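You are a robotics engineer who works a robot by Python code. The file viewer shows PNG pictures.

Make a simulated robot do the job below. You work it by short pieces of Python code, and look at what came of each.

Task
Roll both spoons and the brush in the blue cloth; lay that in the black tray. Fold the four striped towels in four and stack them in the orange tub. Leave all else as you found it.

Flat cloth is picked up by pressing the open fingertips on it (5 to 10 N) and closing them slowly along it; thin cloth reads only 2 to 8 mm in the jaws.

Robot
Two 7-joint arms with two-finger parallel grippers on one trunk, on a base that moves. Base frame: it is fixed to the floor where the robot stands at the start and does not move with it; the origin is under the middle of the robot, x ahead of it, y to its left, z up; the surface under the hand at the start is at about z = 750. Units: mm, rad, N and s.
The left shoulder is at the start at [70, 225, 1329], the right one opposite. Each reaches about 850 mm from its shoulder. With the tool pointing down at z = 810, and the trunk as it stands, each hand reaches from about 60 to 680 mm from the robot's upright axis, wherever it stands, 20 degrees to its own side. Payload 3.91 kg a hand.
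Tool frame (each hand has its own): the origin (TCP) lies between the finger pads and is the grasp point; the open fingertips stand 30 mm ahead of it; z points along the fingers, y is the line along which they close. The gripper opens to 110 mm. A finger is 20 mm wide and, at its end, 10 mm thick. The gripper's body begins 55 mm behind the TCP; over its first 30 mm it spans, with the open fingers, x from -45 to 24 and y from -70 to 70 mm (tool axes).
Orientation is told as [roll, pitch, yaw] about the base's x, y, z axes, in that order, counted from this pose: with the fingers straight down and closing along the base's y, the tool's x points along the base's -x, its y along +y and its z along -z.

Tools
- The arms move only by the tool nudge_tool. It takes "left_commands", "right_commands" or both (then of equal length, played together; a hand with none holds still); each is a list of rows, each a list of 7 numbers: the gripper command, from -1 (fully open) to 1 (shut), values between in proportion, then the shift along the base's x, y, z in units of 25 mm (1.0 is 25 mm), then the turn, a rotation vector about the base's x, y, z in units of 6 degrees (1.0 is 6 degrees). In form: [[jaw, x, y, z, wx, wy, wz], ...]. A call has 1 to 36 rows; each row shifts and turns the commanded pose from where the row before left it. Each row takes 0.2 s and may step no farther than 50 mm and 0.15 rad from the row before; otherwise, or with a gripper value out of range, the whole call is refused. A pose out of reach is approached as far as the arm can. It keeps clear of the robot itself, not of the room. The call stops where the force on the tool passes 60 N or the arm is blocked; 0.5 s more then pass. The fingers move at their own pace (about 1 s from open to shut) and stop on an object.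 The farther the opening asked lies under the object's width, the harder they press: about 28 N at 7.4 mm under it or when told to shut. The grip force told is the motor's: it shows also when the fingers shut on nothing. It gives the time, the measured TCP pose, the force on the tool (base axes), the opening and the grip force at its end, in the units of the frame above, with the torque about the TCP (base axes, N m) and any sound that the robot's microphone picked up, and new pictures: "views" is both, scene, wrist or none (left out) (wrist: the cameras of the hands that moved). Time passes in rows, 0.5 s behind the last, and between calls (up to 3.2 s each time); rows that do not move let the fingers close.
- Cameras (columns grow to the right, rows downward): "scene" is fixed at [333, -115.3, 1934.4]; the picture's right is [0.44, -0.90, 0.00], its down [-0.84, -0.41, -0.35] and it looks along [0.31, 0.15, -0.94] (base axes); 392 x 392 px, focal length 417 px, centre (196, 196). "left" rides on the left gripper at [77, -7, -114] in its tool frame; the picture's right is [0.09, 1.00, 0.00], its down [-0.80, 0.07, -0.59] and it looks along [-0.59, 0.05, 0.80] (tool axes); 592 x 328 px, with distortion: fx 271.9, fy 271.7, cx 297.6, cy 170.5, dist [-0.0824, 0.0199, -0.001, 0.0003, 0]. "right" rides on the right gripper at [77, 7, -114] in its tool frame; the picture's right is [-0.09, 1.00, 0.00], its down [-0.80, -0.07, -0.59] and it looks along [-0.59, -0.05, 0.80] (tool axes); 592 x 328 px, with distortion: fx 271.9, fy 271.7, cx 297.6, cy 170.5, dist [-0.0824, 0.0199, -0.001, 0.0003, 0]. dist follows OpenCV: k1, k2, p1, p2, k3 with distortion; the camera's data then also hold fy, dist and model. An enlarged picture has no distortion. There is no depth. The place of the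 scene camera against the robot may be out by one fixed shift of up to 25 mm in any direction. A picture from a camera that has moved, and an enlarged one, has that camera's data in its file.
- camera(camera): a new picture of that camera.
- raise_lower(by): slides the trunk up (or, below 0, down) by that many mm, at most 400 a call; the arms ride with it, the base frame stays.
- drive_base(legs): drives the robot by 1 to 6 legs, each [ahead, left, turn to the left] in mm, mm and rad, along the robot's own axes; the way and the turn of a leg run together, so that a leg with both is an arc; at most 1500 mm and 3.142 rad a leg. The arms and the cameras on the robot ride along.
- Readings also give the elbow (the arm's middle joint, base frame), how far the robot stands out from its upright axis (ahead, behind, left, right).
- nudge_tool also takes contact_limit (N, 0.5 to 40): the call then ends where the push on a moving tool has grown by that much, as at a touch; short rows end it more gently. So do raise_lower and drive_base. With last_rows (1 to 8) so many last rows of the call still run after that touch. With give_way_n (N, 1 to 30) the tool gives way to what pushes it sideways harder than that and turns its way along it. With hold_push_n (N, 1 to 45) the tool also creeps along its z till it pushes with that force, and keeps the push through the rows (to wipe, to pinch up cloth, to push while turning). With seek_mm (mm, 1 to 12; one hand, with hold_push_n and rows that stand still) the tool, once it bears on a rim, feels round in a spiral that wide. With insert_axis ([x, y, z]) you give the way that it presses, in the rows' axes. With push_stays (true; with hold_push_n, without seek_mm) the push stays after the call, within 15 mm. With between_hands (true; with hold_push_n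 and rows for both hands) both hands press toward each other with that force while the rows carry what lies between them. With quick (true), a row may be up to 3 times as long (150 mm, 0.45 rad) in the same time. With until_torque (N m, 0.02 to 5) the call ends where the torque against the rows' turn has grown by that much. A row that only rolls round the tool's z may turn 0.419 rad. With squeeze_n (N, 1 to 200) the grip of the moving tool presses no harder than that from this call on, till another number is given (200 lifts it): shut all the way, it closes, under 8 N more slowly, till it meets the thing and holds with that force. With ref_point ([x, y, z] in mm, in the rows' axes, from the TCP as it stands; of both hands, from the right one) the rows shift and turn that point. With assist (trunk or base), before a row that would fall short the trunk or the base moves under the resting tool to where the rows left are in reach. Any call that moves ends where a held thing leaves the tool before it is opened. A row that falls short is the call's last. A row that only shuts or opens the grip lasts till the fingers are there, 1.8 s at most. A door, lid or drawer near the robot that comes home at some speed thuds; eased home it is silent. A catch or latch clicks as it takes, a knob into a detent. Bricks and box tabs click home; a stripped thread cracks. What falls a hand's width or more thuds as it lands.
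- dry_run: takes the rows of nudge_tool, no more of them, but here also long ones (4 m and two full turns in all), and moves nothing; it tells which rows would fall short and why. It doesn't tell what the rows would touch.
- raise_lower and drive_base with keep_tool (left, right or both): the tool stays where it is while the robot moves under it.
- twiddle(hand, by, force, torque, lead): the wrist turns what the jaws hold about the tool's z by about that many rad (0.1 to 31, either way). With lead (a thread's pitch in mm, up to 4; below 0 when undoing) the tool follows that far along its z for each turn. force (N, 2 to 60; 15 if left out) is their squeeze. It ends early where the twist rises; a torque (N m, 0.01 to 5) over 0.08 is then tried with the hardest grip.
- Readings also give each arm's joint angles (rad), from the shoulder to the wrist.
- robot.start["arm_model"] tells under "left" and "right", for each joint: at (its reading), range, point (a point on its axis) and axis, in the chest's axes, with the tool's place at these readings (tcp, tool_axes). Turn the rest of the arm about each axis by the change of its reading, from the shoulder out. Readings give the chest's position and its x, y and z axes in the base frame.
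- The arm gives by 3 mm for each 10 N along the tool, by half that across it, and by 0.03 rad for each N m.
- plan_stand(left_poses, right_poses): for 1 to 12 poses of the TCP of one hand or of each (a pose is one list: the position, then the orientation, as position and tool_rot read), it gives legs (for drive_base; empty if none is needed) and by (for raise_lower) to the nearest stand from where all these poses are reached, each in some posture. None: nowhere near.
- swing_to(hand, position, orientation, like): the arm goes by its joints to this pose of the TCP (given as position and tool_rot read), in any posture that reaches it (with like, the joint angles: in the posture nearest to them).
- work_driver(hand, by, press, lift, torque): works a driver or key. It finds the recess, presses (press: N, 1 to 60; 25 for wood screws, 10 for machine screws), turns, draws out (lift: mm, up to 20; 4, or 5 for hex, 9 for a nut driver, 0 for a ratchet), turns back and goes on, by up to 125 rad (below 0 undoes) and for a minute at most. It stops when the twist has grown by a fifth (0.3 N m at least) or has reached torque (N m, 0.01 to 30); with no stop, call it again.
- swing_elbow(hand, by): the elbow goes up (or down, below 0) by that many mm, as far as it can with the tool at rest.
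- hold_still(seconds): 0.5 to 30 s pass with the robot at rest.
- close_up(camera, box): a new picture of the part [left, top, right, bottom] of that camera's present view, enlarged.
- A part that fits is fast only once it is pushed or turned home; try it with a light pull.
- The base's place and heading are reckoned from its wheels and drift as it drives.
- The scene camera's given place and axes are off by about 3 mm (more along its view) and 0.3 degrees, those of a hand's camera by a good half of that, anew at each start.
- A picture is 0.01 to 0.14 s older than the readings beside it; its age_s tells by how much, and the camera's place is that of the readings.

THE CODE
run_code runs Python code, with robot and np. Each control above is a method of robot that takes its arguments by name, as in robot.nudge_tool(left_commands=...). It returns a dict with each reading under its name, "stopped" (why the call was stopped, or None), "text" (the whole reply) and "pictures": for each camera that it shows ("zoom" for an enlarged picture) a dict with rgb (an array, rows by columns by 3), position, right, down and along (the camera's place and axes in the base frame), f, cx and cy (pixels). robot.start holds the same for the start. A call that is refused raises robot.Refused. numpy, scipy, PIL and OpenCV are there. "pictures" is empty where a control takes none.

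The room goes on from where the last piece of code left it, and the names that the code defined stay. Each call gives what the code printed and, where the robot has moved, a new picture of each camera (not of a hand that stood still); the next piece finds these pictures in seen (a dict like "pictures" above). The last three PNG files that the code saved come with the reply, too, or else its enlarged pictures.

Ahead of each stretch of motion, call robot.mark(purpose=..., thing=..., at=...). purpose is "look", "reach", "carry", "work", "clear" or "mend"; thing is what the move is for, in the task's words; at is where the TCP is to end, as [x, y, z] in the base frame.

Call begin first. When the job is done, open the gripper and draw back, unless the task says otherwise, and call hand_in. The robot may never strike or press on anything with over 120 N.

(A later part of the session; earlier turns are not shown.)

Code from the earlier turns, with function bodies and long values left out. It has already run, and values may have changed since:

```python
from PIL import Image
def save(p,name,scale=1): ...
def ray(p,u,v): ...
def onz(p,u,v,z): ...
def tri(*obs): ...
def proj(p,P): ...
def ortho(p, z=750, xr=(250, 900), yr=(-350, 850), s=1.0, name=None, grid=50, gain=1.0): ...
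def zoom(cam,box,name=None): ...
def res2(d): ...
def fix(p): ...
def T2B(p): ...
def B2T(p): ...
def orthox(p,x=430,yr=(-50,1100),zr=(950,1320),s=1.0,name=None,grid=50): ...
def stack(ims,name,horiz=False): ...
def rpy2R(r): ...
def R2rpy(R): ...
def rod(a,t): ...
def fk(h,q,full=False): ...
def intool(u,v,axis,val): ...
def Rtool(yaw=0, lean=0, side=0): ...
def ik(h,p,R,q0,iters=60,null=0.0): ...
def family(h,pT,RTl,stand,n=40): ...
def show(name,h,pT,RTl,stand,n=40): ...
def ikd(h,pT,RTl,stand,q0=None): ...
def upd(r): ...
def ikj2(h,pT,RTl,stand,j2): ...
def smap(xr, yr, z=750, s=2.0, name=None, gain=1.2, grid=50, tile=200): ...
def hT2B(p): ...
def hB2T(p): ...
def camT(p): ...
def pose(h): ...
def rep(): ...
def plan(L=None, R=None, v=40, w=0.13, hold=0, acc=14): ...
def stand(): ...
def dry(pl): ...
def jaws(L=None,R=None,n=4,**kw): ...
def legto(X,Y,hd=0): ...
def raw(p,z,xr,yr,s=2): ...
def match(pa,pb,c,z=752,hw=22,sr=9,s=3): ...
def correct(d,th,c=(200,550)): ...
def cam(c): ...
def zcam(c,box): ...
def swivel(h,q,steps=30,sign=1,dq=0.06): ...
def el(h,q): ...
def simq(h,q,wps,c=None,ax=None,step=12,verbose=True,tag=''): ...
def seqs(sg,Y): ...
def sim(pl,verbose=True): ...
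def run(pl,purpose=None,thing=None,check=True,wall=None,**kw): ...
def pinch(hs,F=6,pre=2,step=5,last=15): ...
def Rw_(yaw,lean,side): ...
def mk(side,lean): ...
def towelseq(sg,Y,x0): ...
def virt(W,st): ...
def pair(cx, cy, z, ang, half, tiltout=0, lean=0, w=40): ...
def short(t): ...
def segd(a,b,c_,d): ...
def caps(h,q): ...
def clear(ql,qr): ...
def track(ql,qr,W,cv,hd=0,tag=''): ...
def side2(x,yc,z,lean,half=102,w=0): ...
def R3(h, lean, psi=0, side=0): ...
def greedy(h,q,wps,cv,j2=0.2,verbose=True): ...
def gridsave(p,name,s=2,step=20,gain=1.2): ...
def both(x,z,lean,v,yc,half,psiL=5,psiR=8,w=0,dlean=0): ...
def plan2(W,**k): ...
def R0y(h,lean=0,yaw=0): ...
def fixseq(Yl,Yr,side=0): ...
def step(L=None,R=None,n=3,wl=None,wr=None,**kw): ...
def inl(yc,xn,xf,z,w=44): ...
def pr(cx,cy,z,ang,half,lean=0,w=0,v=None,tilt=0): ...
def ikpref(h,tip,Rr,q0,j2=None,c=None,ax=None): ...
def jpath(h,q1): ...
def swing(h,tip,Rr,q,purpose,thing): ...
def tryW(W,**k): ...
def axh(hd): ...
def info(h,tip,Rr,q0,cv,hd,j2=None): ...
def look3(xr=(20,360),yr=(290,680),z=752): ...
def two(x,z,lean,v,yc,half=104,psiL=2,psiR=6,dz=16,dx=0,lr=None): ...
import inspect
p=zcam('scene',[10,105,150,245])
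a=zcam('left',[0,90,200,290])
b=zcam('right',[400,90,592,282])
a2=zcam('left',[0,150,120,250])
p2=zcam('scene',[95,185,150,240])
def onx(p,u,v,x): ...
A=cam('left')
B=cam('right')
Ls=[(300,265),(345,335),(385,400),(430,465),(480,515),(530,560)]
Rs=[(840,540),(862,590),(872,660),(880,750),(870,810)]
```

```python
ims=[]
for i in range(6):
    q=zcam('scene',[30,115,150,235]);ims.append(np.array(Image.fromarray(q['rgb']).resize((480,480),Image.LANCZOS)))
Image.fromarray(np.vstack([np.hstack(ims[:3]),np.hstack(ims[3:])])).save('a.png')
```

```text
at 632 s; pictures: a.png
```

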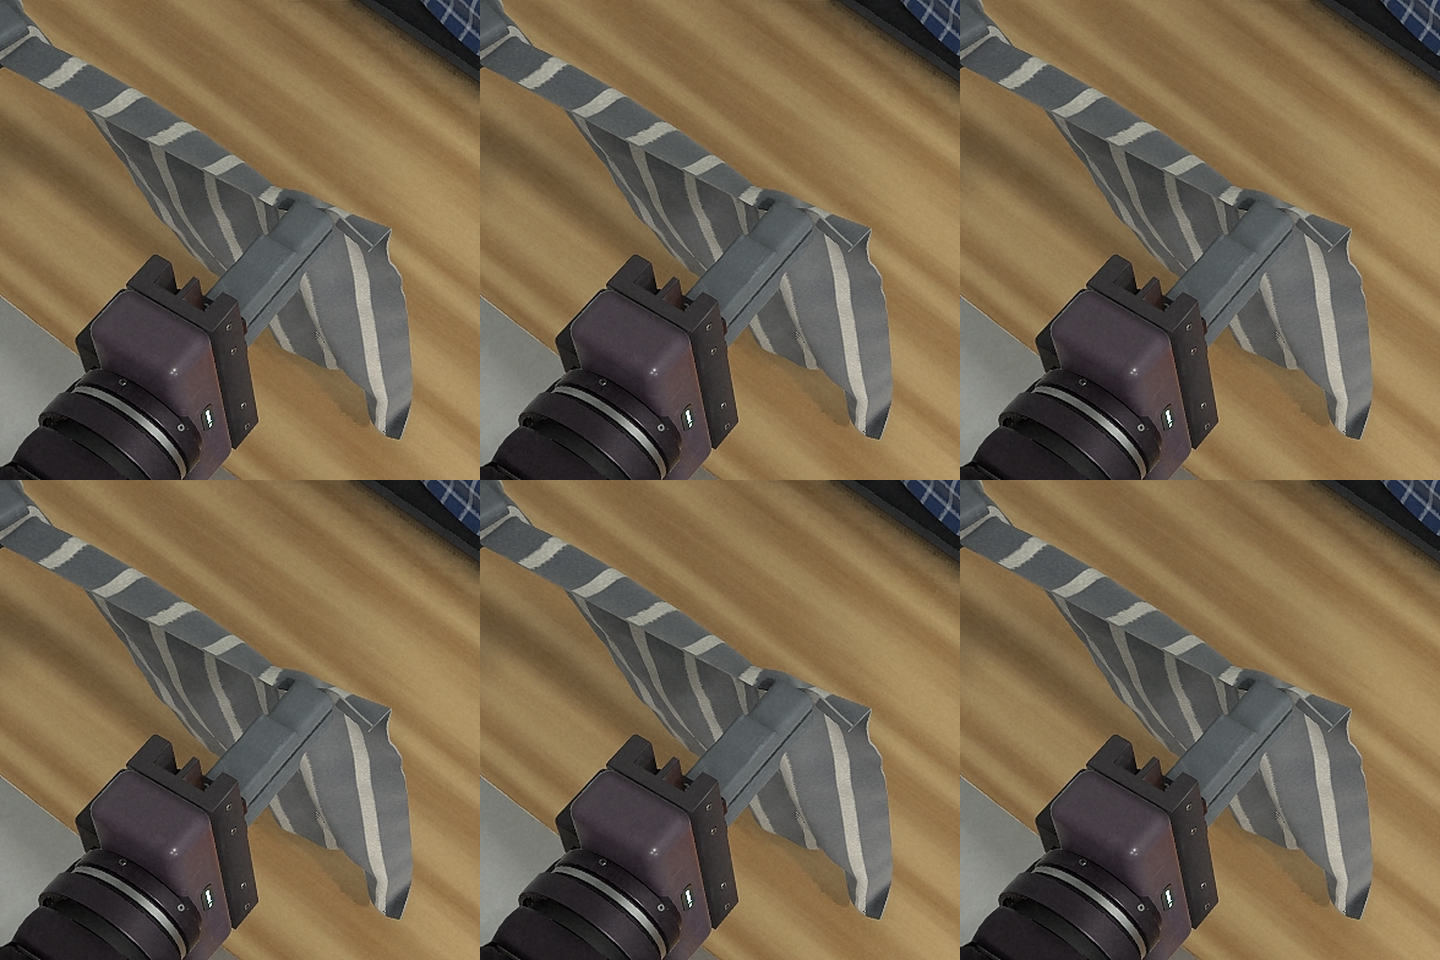

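```python
W=[two(94,1126,76,16,496,psiL=8,lr=74),two(148,1072,69,24,494,psiL=6,lr=68),two(286,936,55,26,492,psiL=4,psiR=6)]
pl=tryW(W,hold=2)
```

```text
left rows 16 maxerr 0.3 margin 0.12 elbowY 679.0 739.0 elbowZmin 1086.0 qend [ 0.2  -0.08 -0.21  1.32  0.18 -0.56 -1.6 ]
right rows 16 maxerr 0.2 margin 0.18 elbowY 85.0 166.0 elbowZmin 1137.0 qend [ 0.48  0.35 -0.87  1.33  0.12 -0.69 -0.81]
   every row is in reach
at 632 s; pictures: scene
```

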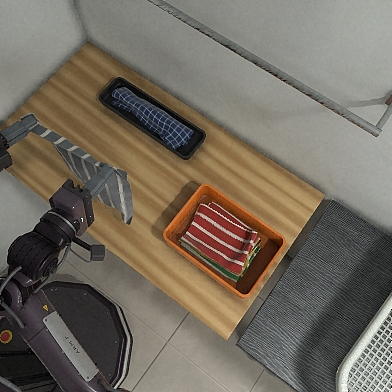

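```python
r=run(pl,'work','grey striped towel');rep();look3()
```

```text
t 635.0 stopped None chestT [-388.  482. 1385.]
left tip [284.8 596.4 935.8] z [ 0.82 -0.05 -0.57] F [0.3, 1.8, -2.4] w 2.0 g 10.2 el [-249.  682. 1095.] q [ 0.18 -0.06 -0.23  1.35  0.19 -0.57 -1.59]
right tip [285.4 388.  951.5] z [ 0.82  0.09 -0.57] F [-1.0, -0.4, 1.6] w 1.2 g 28.3 el [-187.  162. 1135.] q [ 0.46  0.37 -0.87  1.37  0.15 -0.7  -0.83]
at 636 s; pictures: scene, right, left, a.png, b.png, c.png
```

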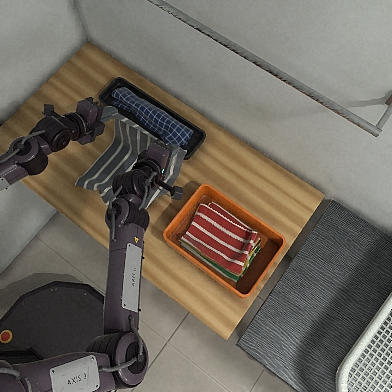

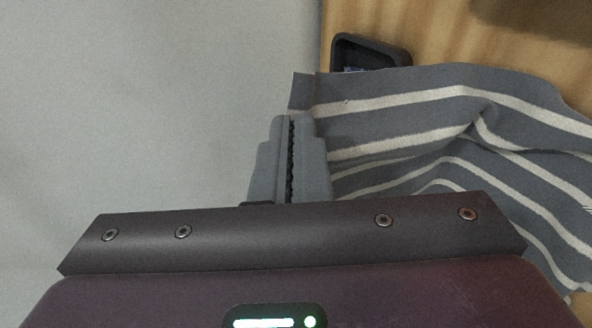

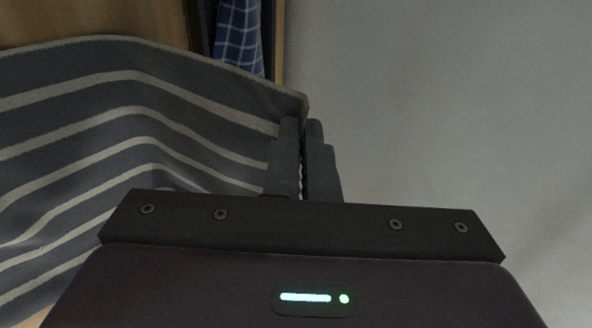

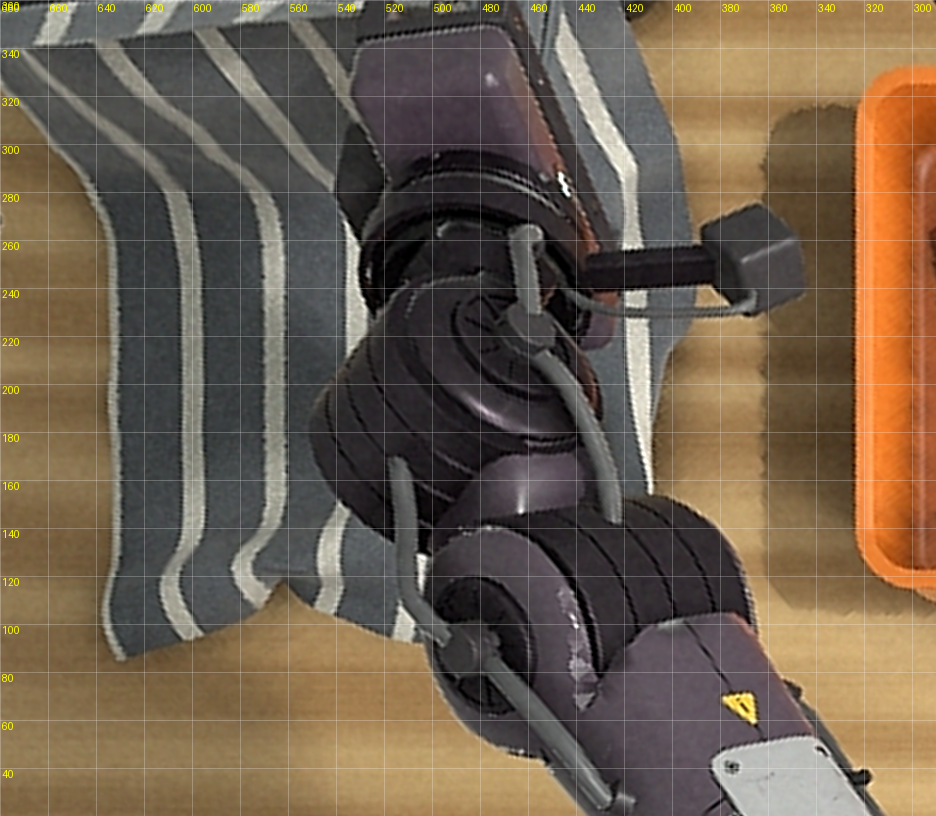

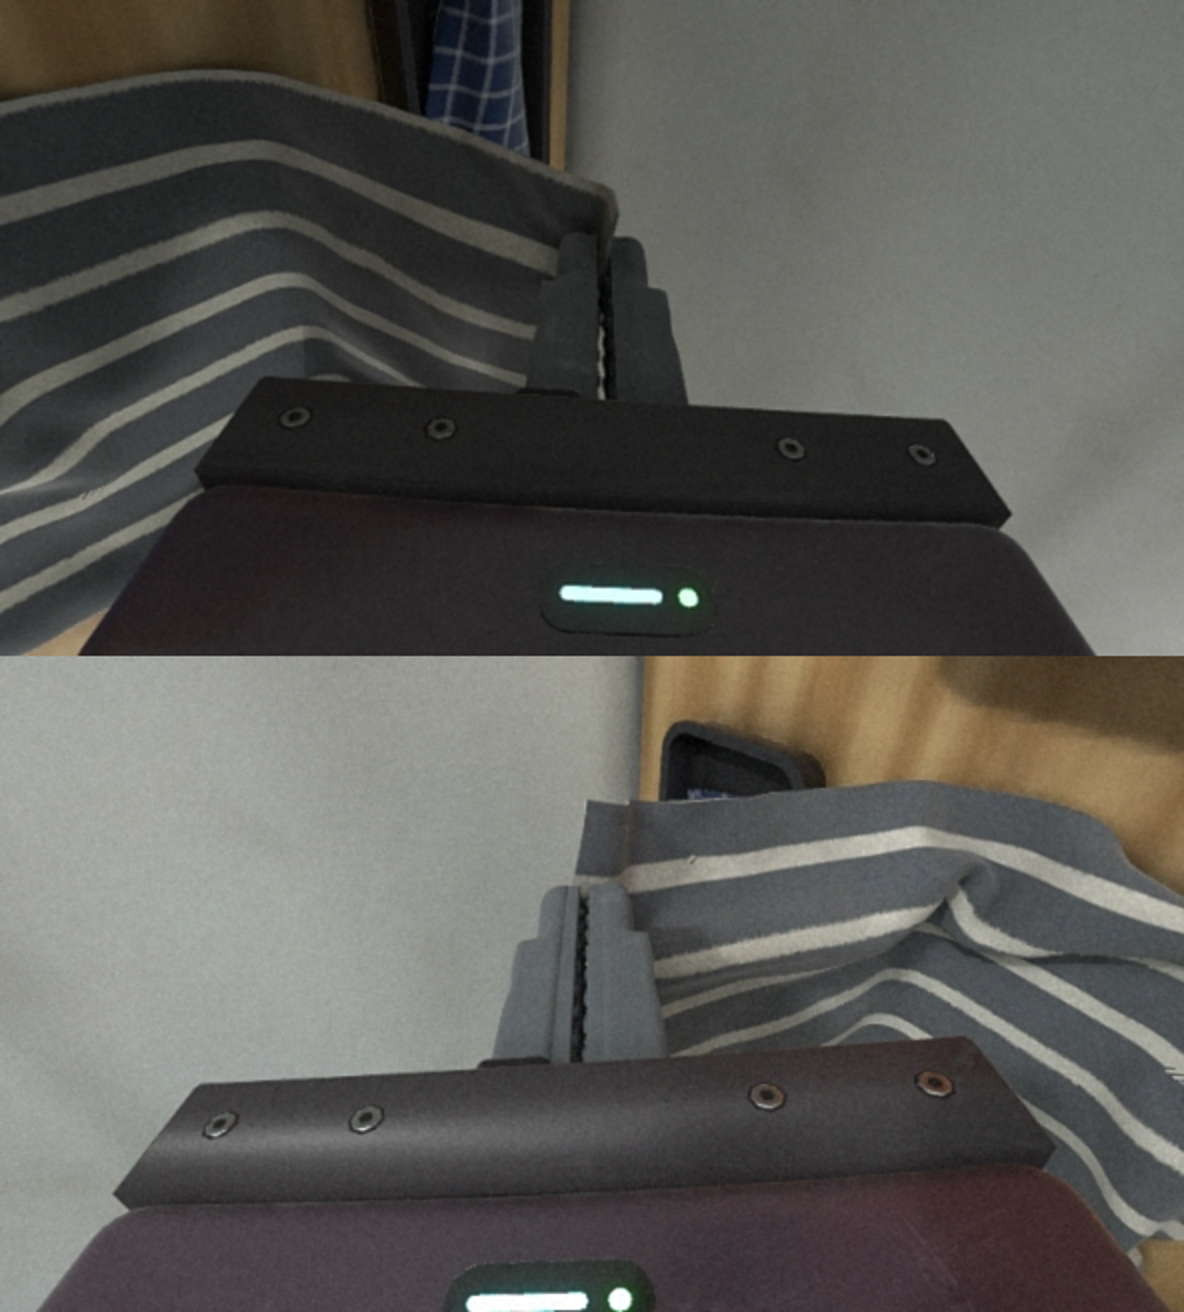

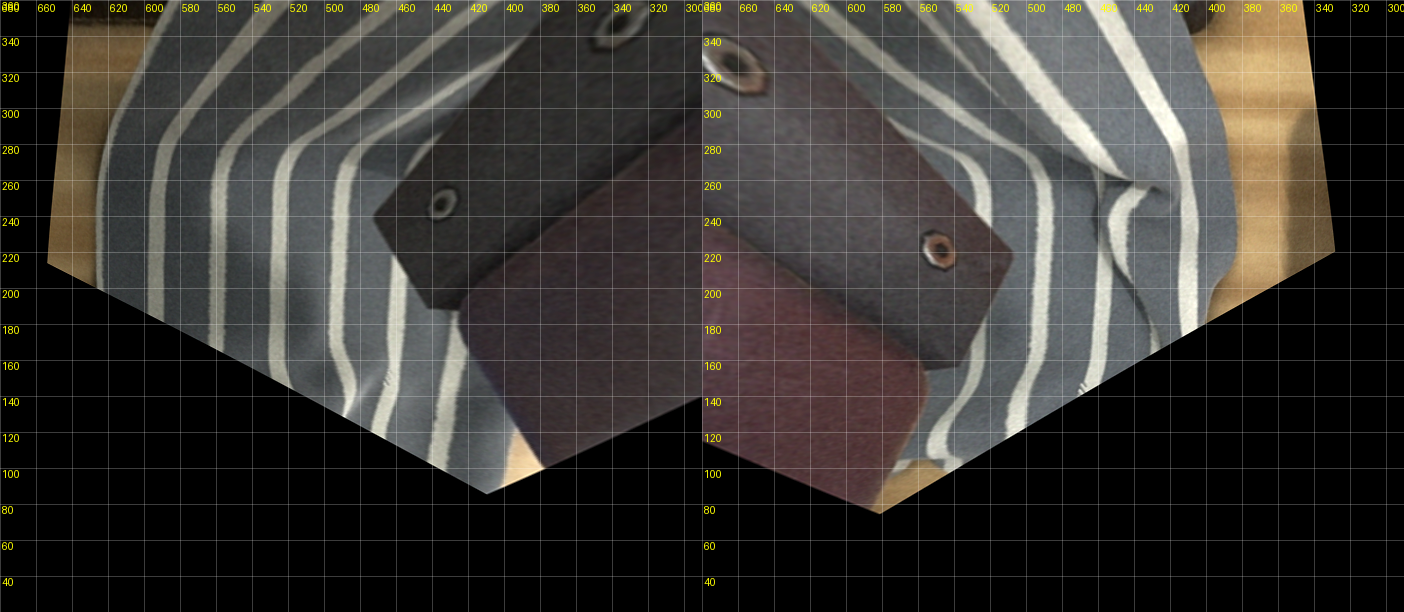

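```python
b=zcam('right',[400,50,592,160]);b2=zcam('right',[430,190,592,310]);a=zcam('left',[0,200,180,328])
Image.fromarray(np.vstack([b['rgb'],b2['rgb']])).resize((1184,1312),Image.LANCZOS).save('b.png')
Image.fromarray(np.clip(a['rgb']*1.6,0,255).astype(np.uint8)).resize((1184,656),Image.LANCZOS).save('c.png')
p=zcam('scene',[65,95,195,225]);Image.fromarray(p['rgb']).resize((1000,1000),Image.LANCZOS).save('a.png')
```

```text
at 636 s; pictures: b.png, c.png, a.png
```

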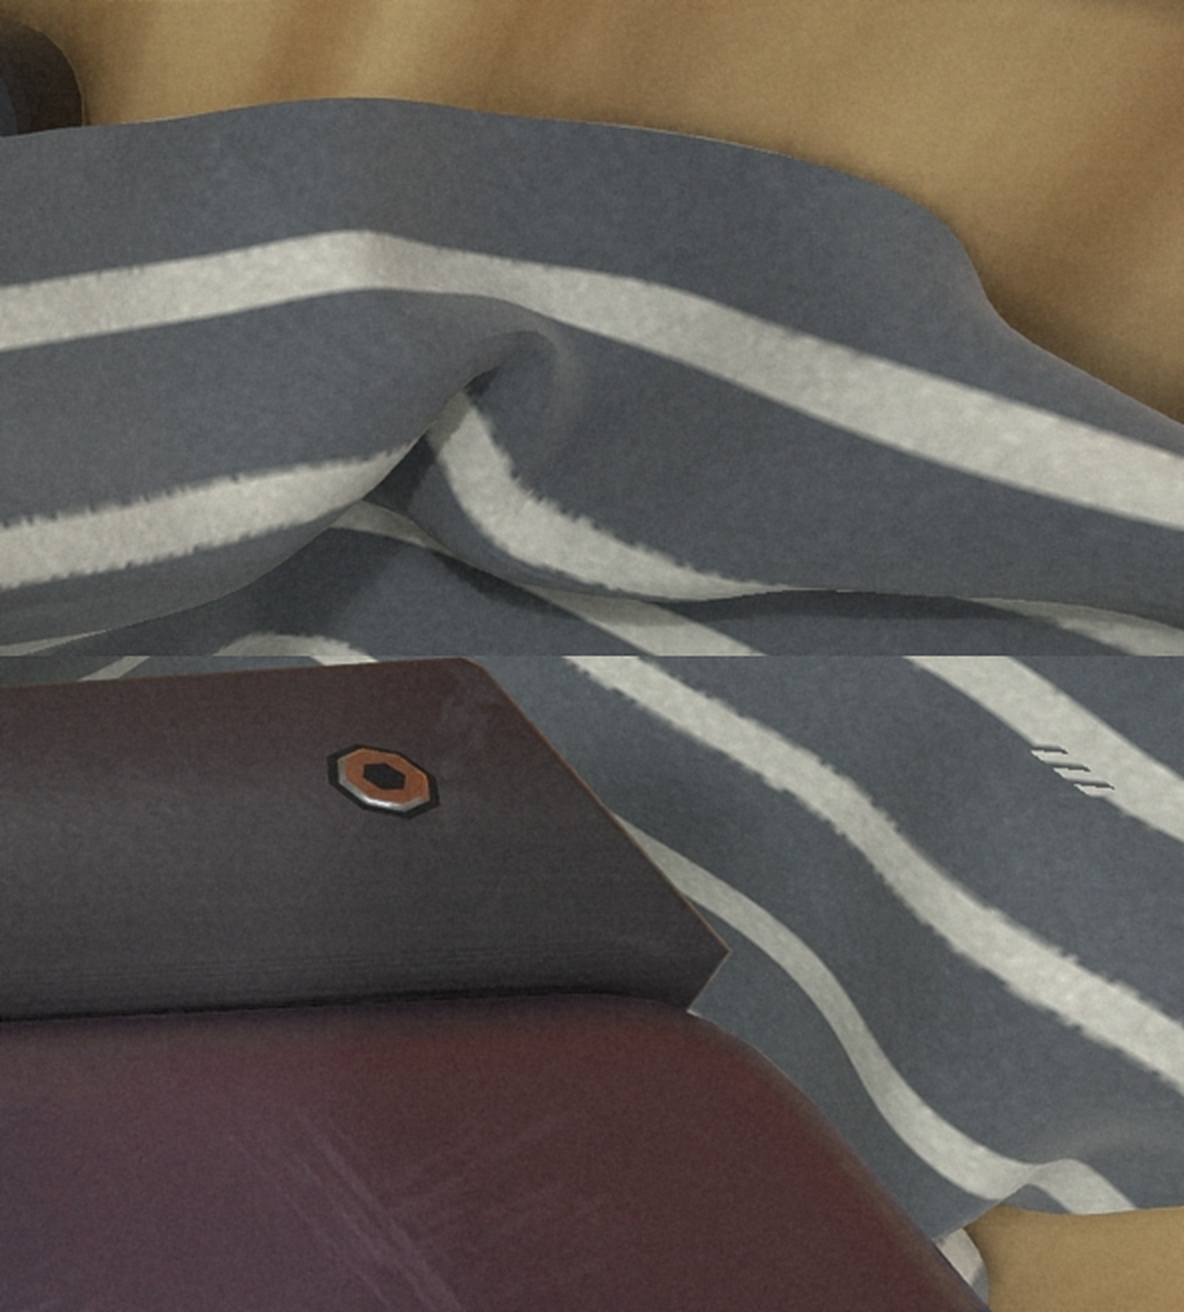

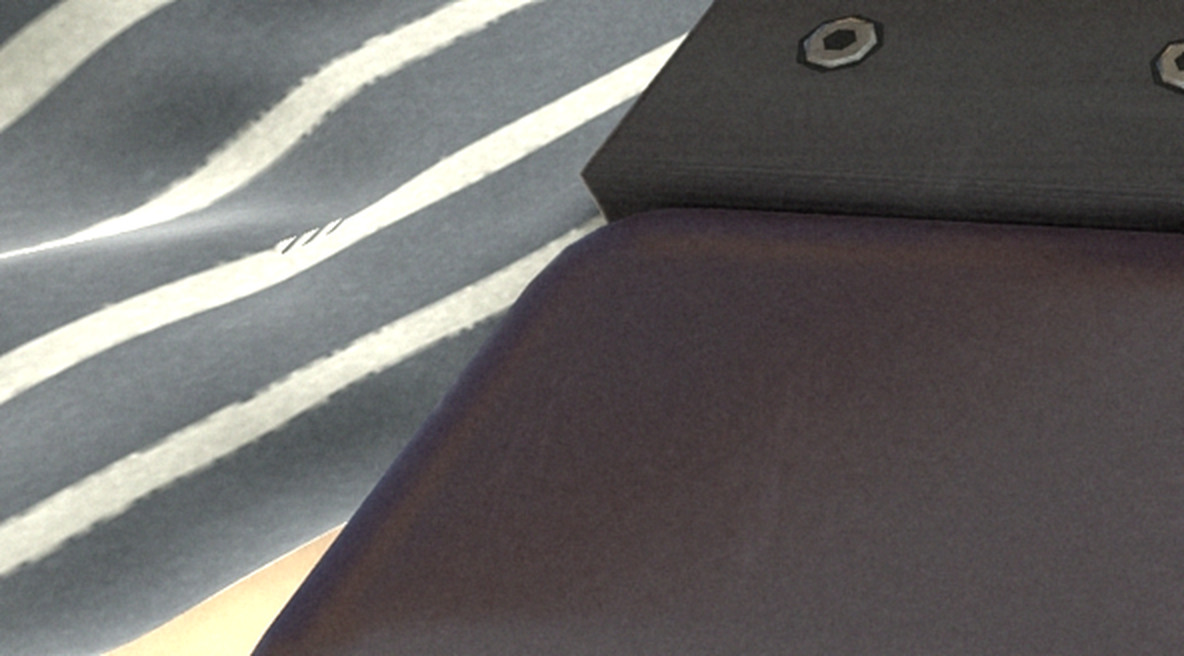

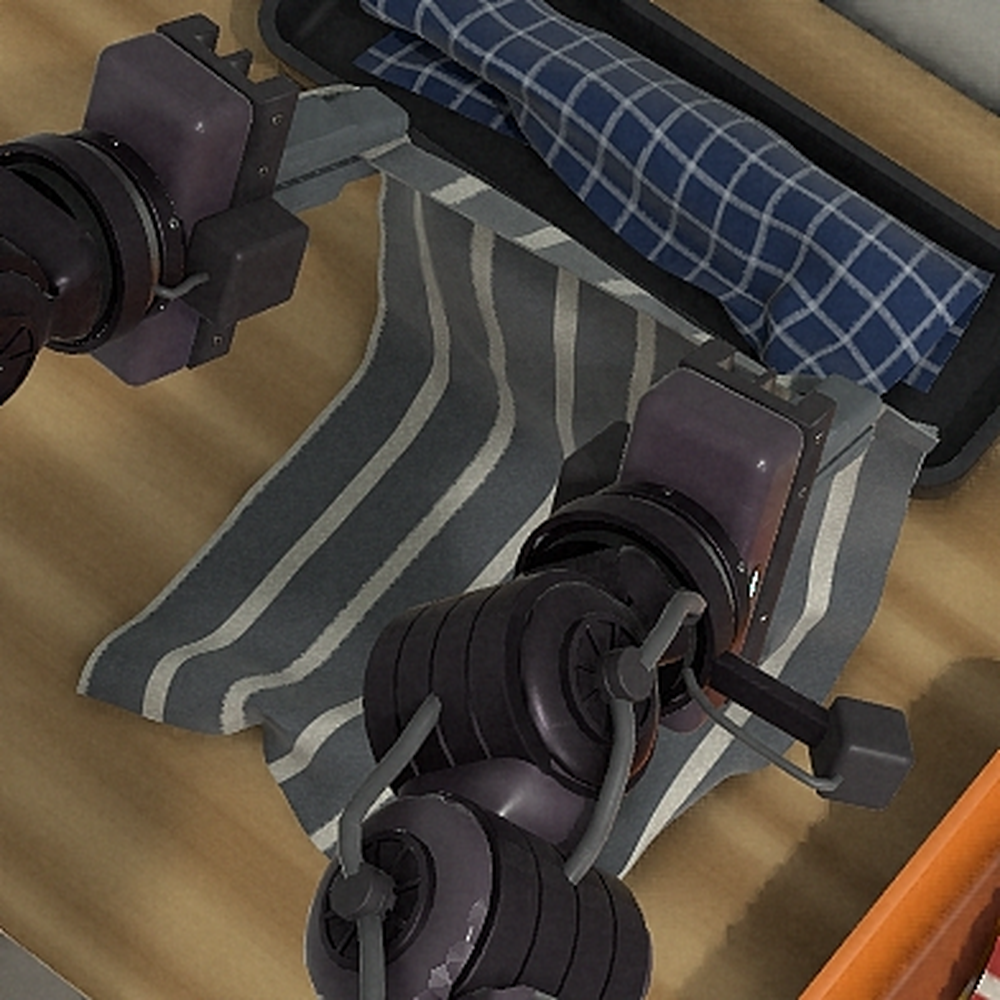

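```python
W=[two(362,924,52,16,503,psiL=4,psiR=6,dz=14,dx=6)]
pl=tryW(W,hold=2)
r=run(pl,'work','grey striped towel');rep();look3()
```

```text
left rows 8 maxerr 0.3 margin 0.32 elbowY 677.0 682.0 elbowZmin 1096.0 qend [ 0.51 -0.09 -0.16  0.9   0.1  -0.51 -1.55]
right rows 8 maxerr 0.1 margin 0.53 elbowY 165.0 232.0 elbowZmin 1136.0 qend [ 0.72  0.13 -0.82  0.84 -0.01 -0.55 -0.81]
   every row is in reach
t 638.2 stopped None chestT [-387.  482. 1386.]
left tip [362.8 606.8 923.4] z [ 0.79 -0.05 -0.62] F [0.7, 0.0, -0.7] w 2.0 g 11.4 el [-164.  676. 1132.] q [ 0.49 -0.09 -0.16  0.94  0.11 -0.52 -1.56]
right tip [367.9 399.5 938.6] z [ 0.78  0.08 -0.62] F [-2.7, 0.2, 0.7] w 1.2 g 28.3 el [-122.  227. 1166.] q [ 0.7   0.14 -0.82  0.89 -0.02 -0.58 -0.81]
at 638 s; pictures: scene, right, left, a.png, b.png, c.png
```

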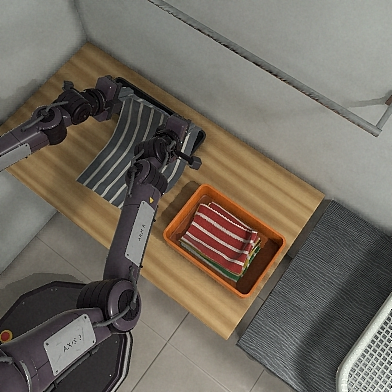

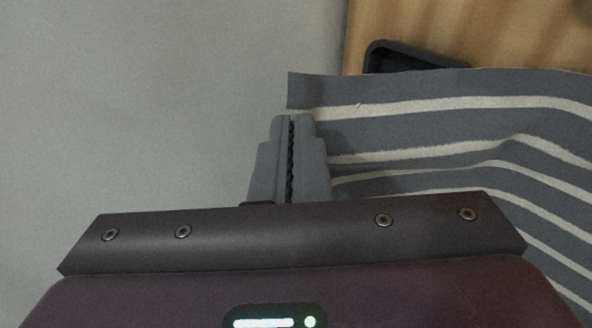

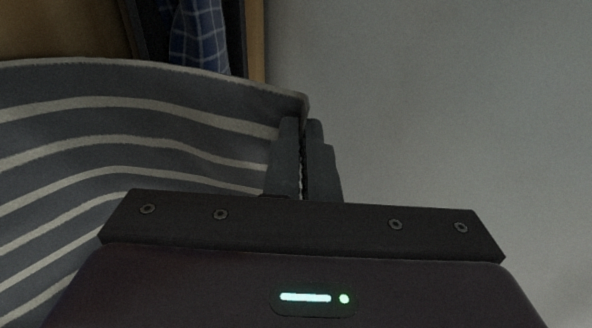

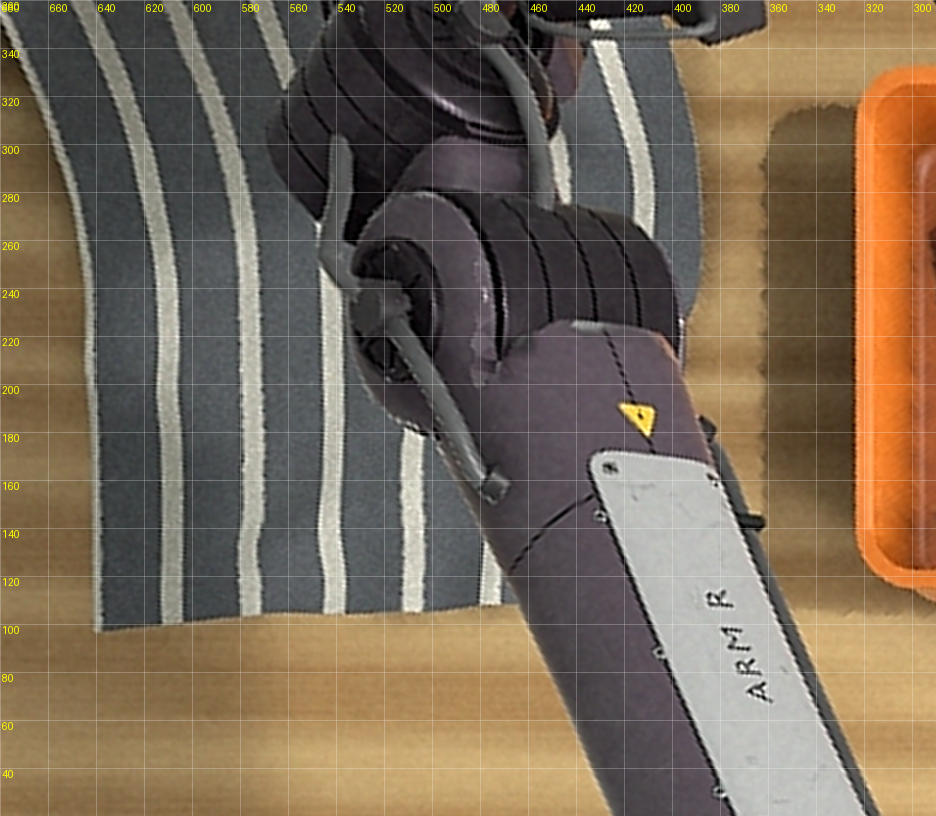

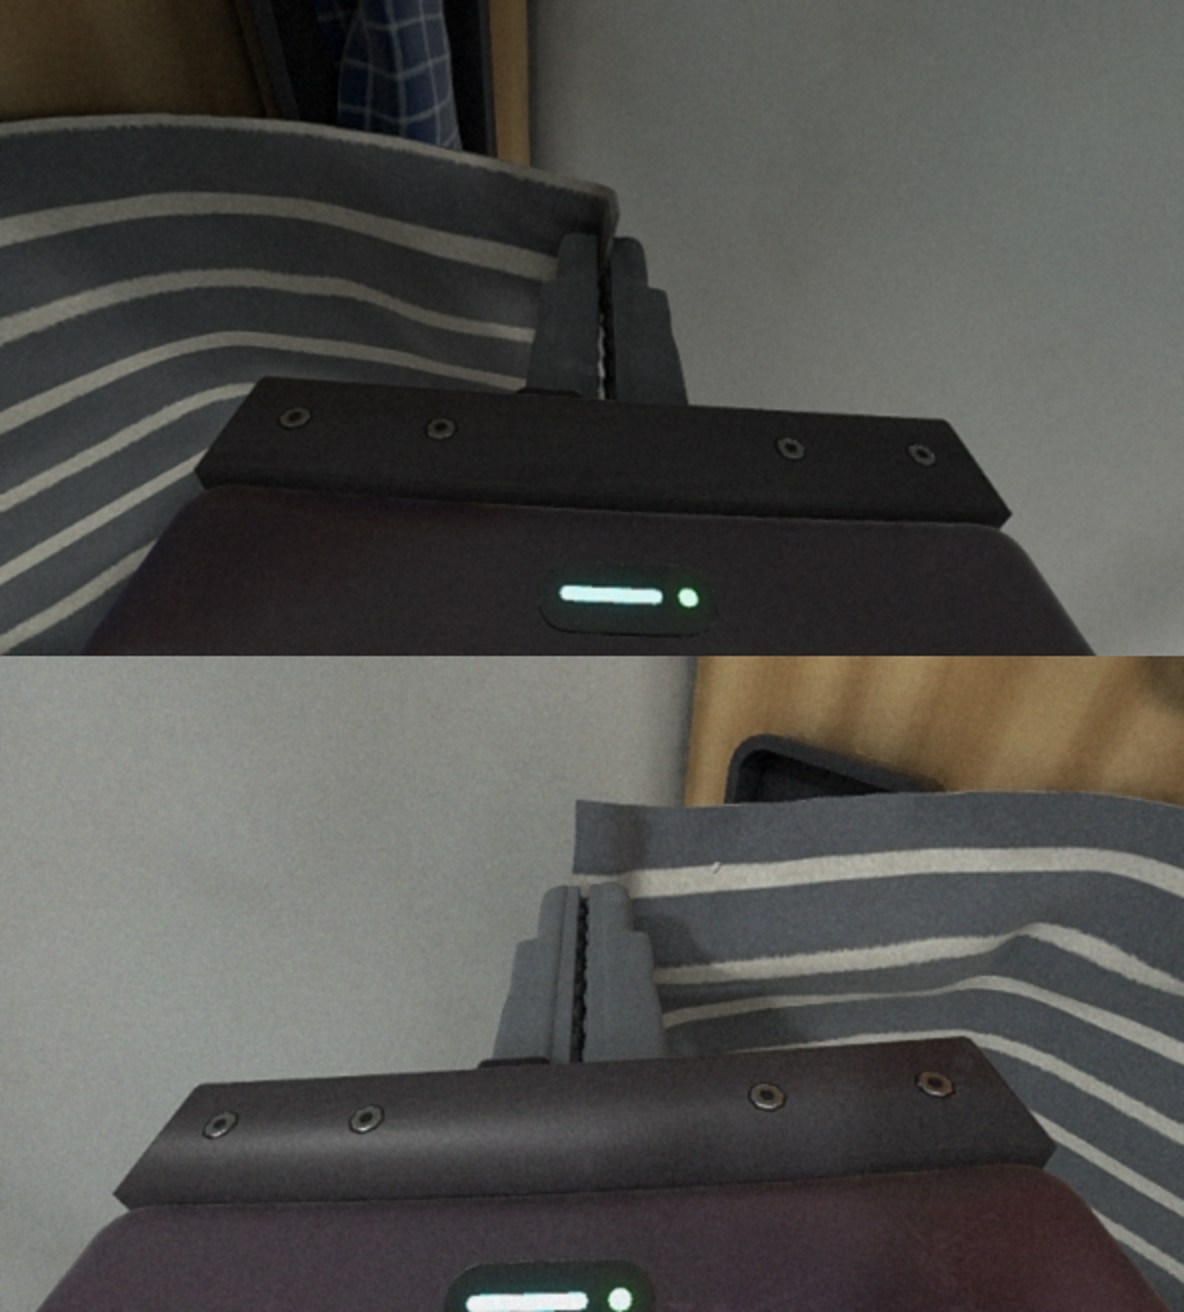

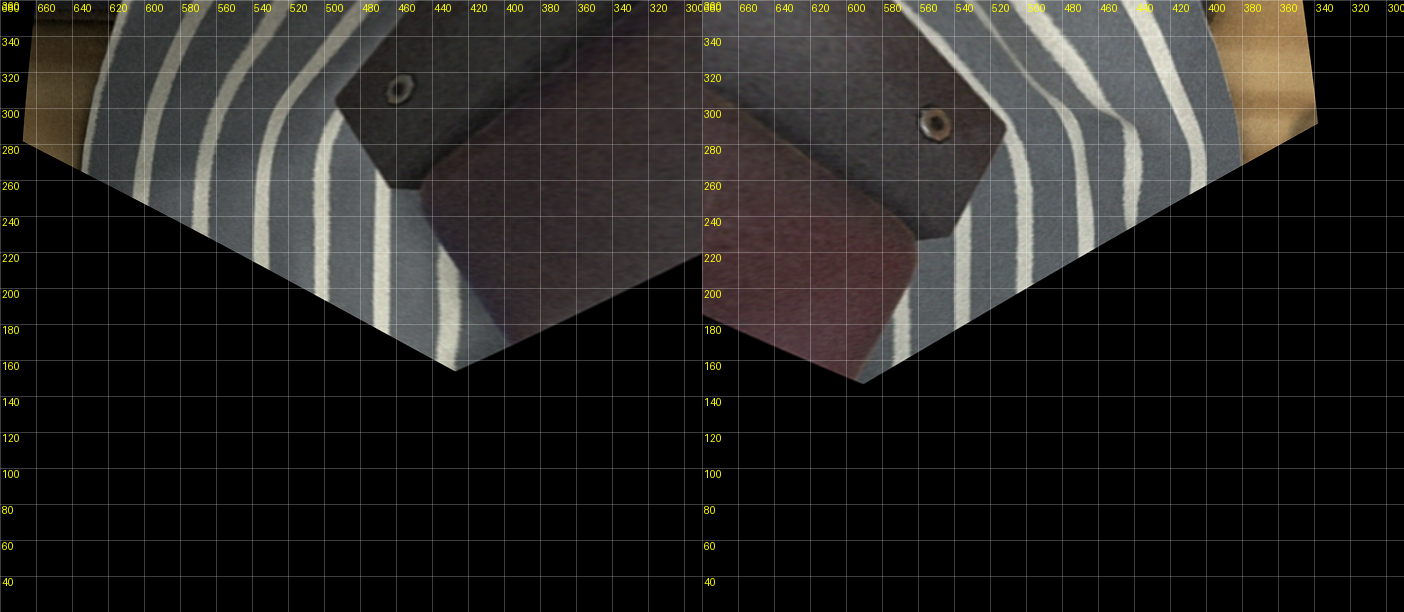

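```python
W=[two(305,912,52,22,509,psiL=4,psiR=6,dz=16,dx=0),two(255,884,48,20,512,psiL=3,psiR=5,dz=14,dx=-6)]
pl=tryW(W,hold=1)
r=run(pl,'work','grey striped towel');rep();look3()
```

```text
left rows 9 maxerr 0.3 margin 0.31 elbowY 676.0 686.0 elbowZmin 1092.0 qend [ 0.15 -0.06 -0.19  1.3   0.16 -0.62 -1.58]
right rows 9 maxerr 0.4 margin 0.53 elbowY 181.0 230.0 elbowZmin 1126.0 qend [ 0.43  0.3  -0.9   1.3   0.14 -0.75 -0.81]
   every row is in reach
t 641.0 stopped None chestT [-388.  482. 1386.]
left tip [254.4 616.4 884.4] z [ 0.74 -0.04 -0.67] F [1.1, 1.4, -0.4] w 2.0 g 10.6 el [-263.  688. 1092.] q [ 0.13 -0.05 -0.19  1.32  0.16 -0.62 -1.58]
right tip [249.1 408.2 898.1] z [ 0.74  0.06 -0.67] F [-1.9, 0.0, 1.0] w 1.2 g 28.0 el [-195.  179. 1126.] q [ 0.42  0.31 -0.92  1.32  0.15 -0.76 -0.8 ]
at 642 s; pictures: scene, right, left, a.png, b.png, c.png
```

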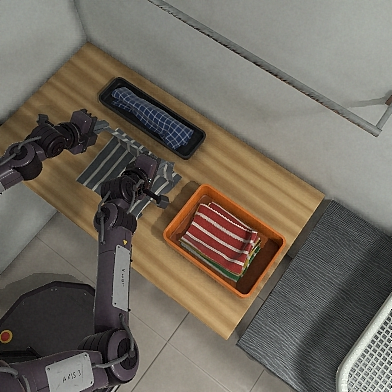

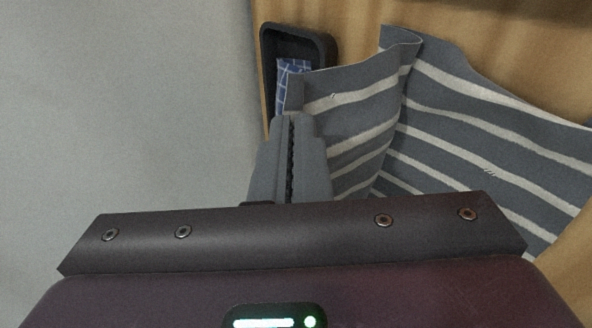

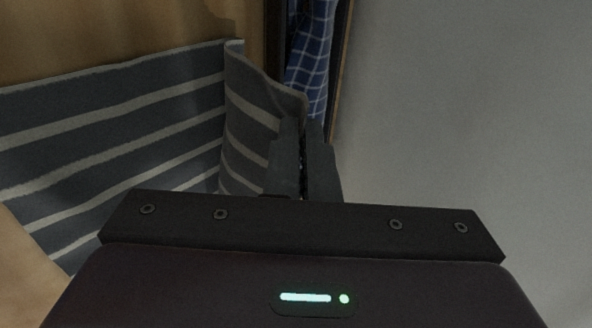

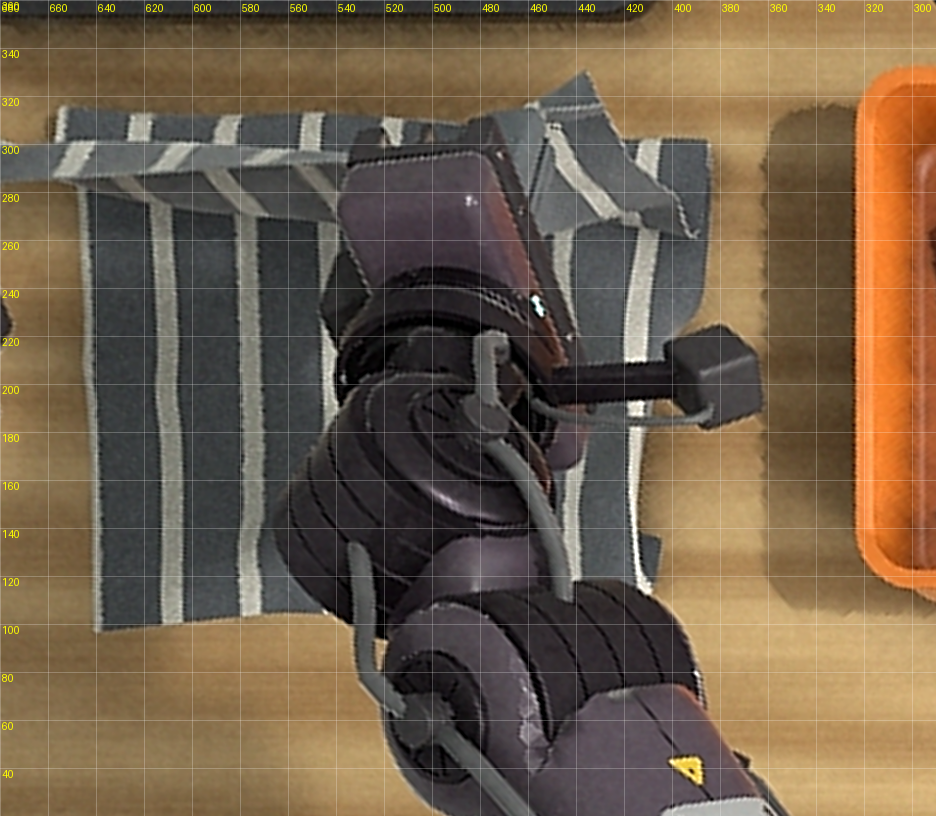

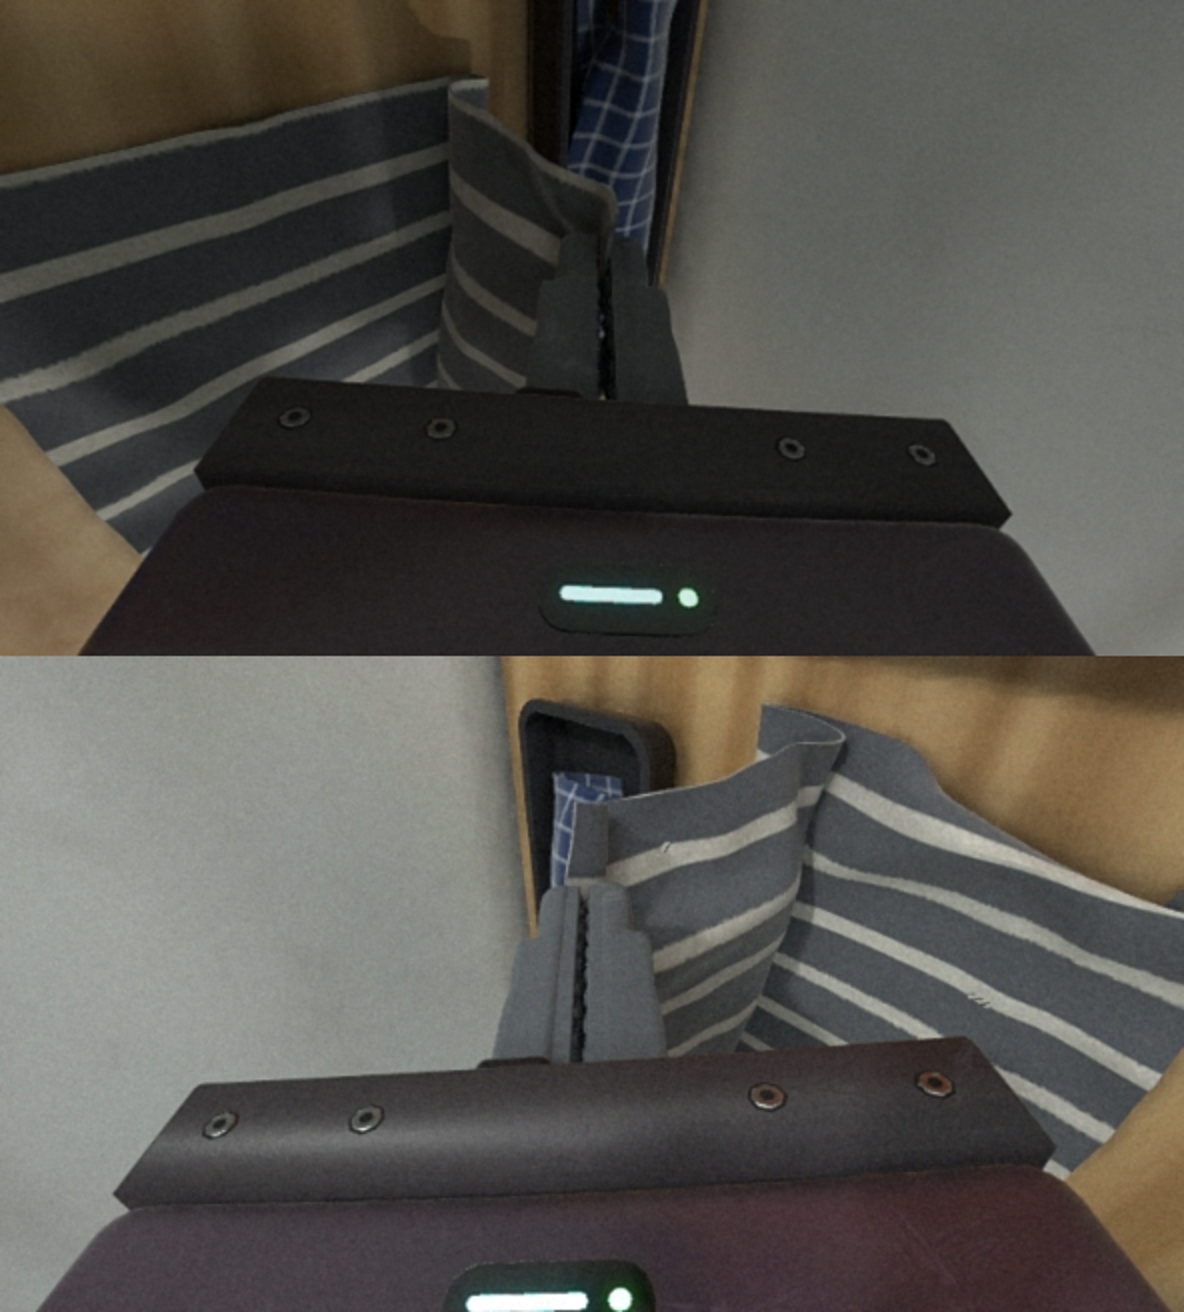

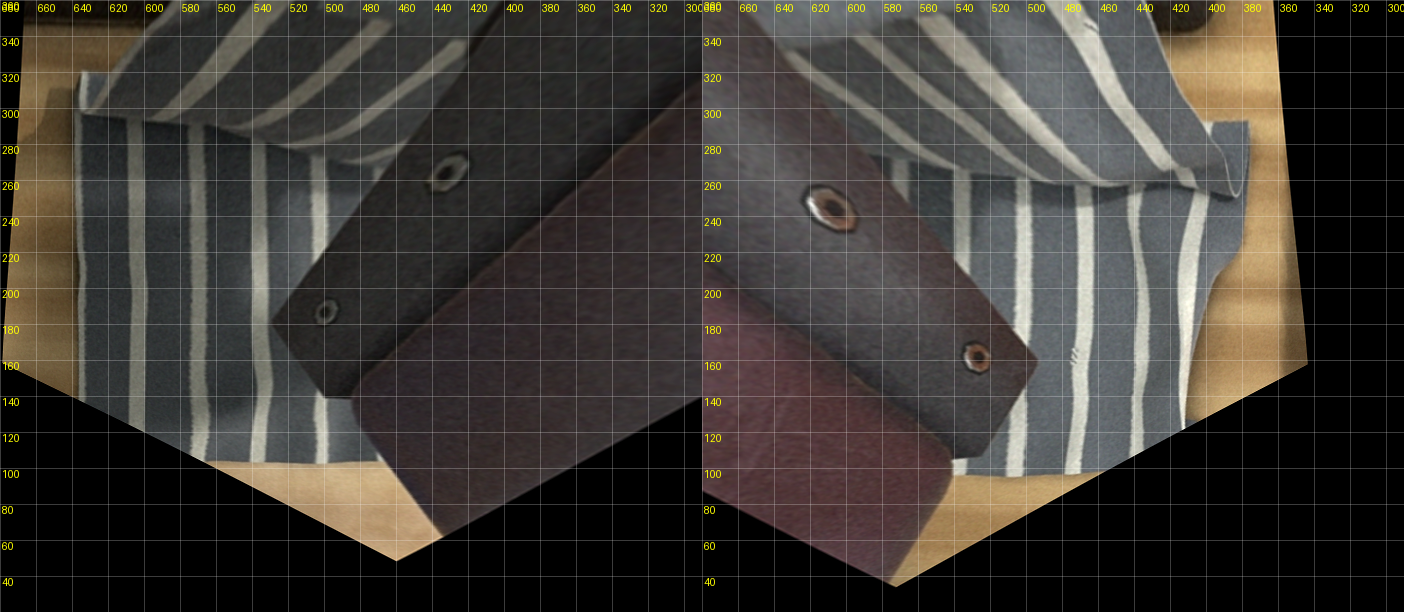

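```python
W=[two(198,846,43,20,513,psiL=2,psiR=4,dz=9,dx=-11),two(146,808,35,16,513,psiL=1,psiR=3,dz=5,dx=-12),two(121,792,32,10,513,psiL=1,psiR=2,dz=2,dx=-12)]
pl=tryW(W,hold=1)
r=run(pl,'work','grey striped towel');rep();look3()
```

```text
left rows 13 maxerr 0.3 margin 0.35 elbowY 687.0 688.0 elbowZmin 1086.0 qend [-0.1  -0.05 -0.23  1.41  0.24 -0.76 -1.59]
right rows 13 maxerr 0.3 margin 0.7 elbowY 172.0 182.0 elbowZmin 1105.0 qend [ 0.21  0.33 -0.94  1.38  0.14 -0.89 -0.74]
   every row is in reach
t 644.5 stopped None chestT [-389.  482. 1385.]
left tip [121.6 616.7 792. ] z [ 0.53 -0.01 -0.85] F [0.6, 1.0, -0.6] w 2.0 g 10.5 el [-334.  686. 1086.] q [-0.11 -0.06 -0.22  1.42  0.25 -0.76 -1.61]
right tip [108.8 408.9 794.3] z [ 0.53  0.02 -0.85] F [-0.8, -1.3, 0.4] w 1.2 g 27.8 el [-257.  172. 1105.] q [ 0.2   0.34 -0.94  1.4   0.14 -0.89 -0.74]
at 645 s; pictures: scene, right, left, a.png, b.png, c.png
```

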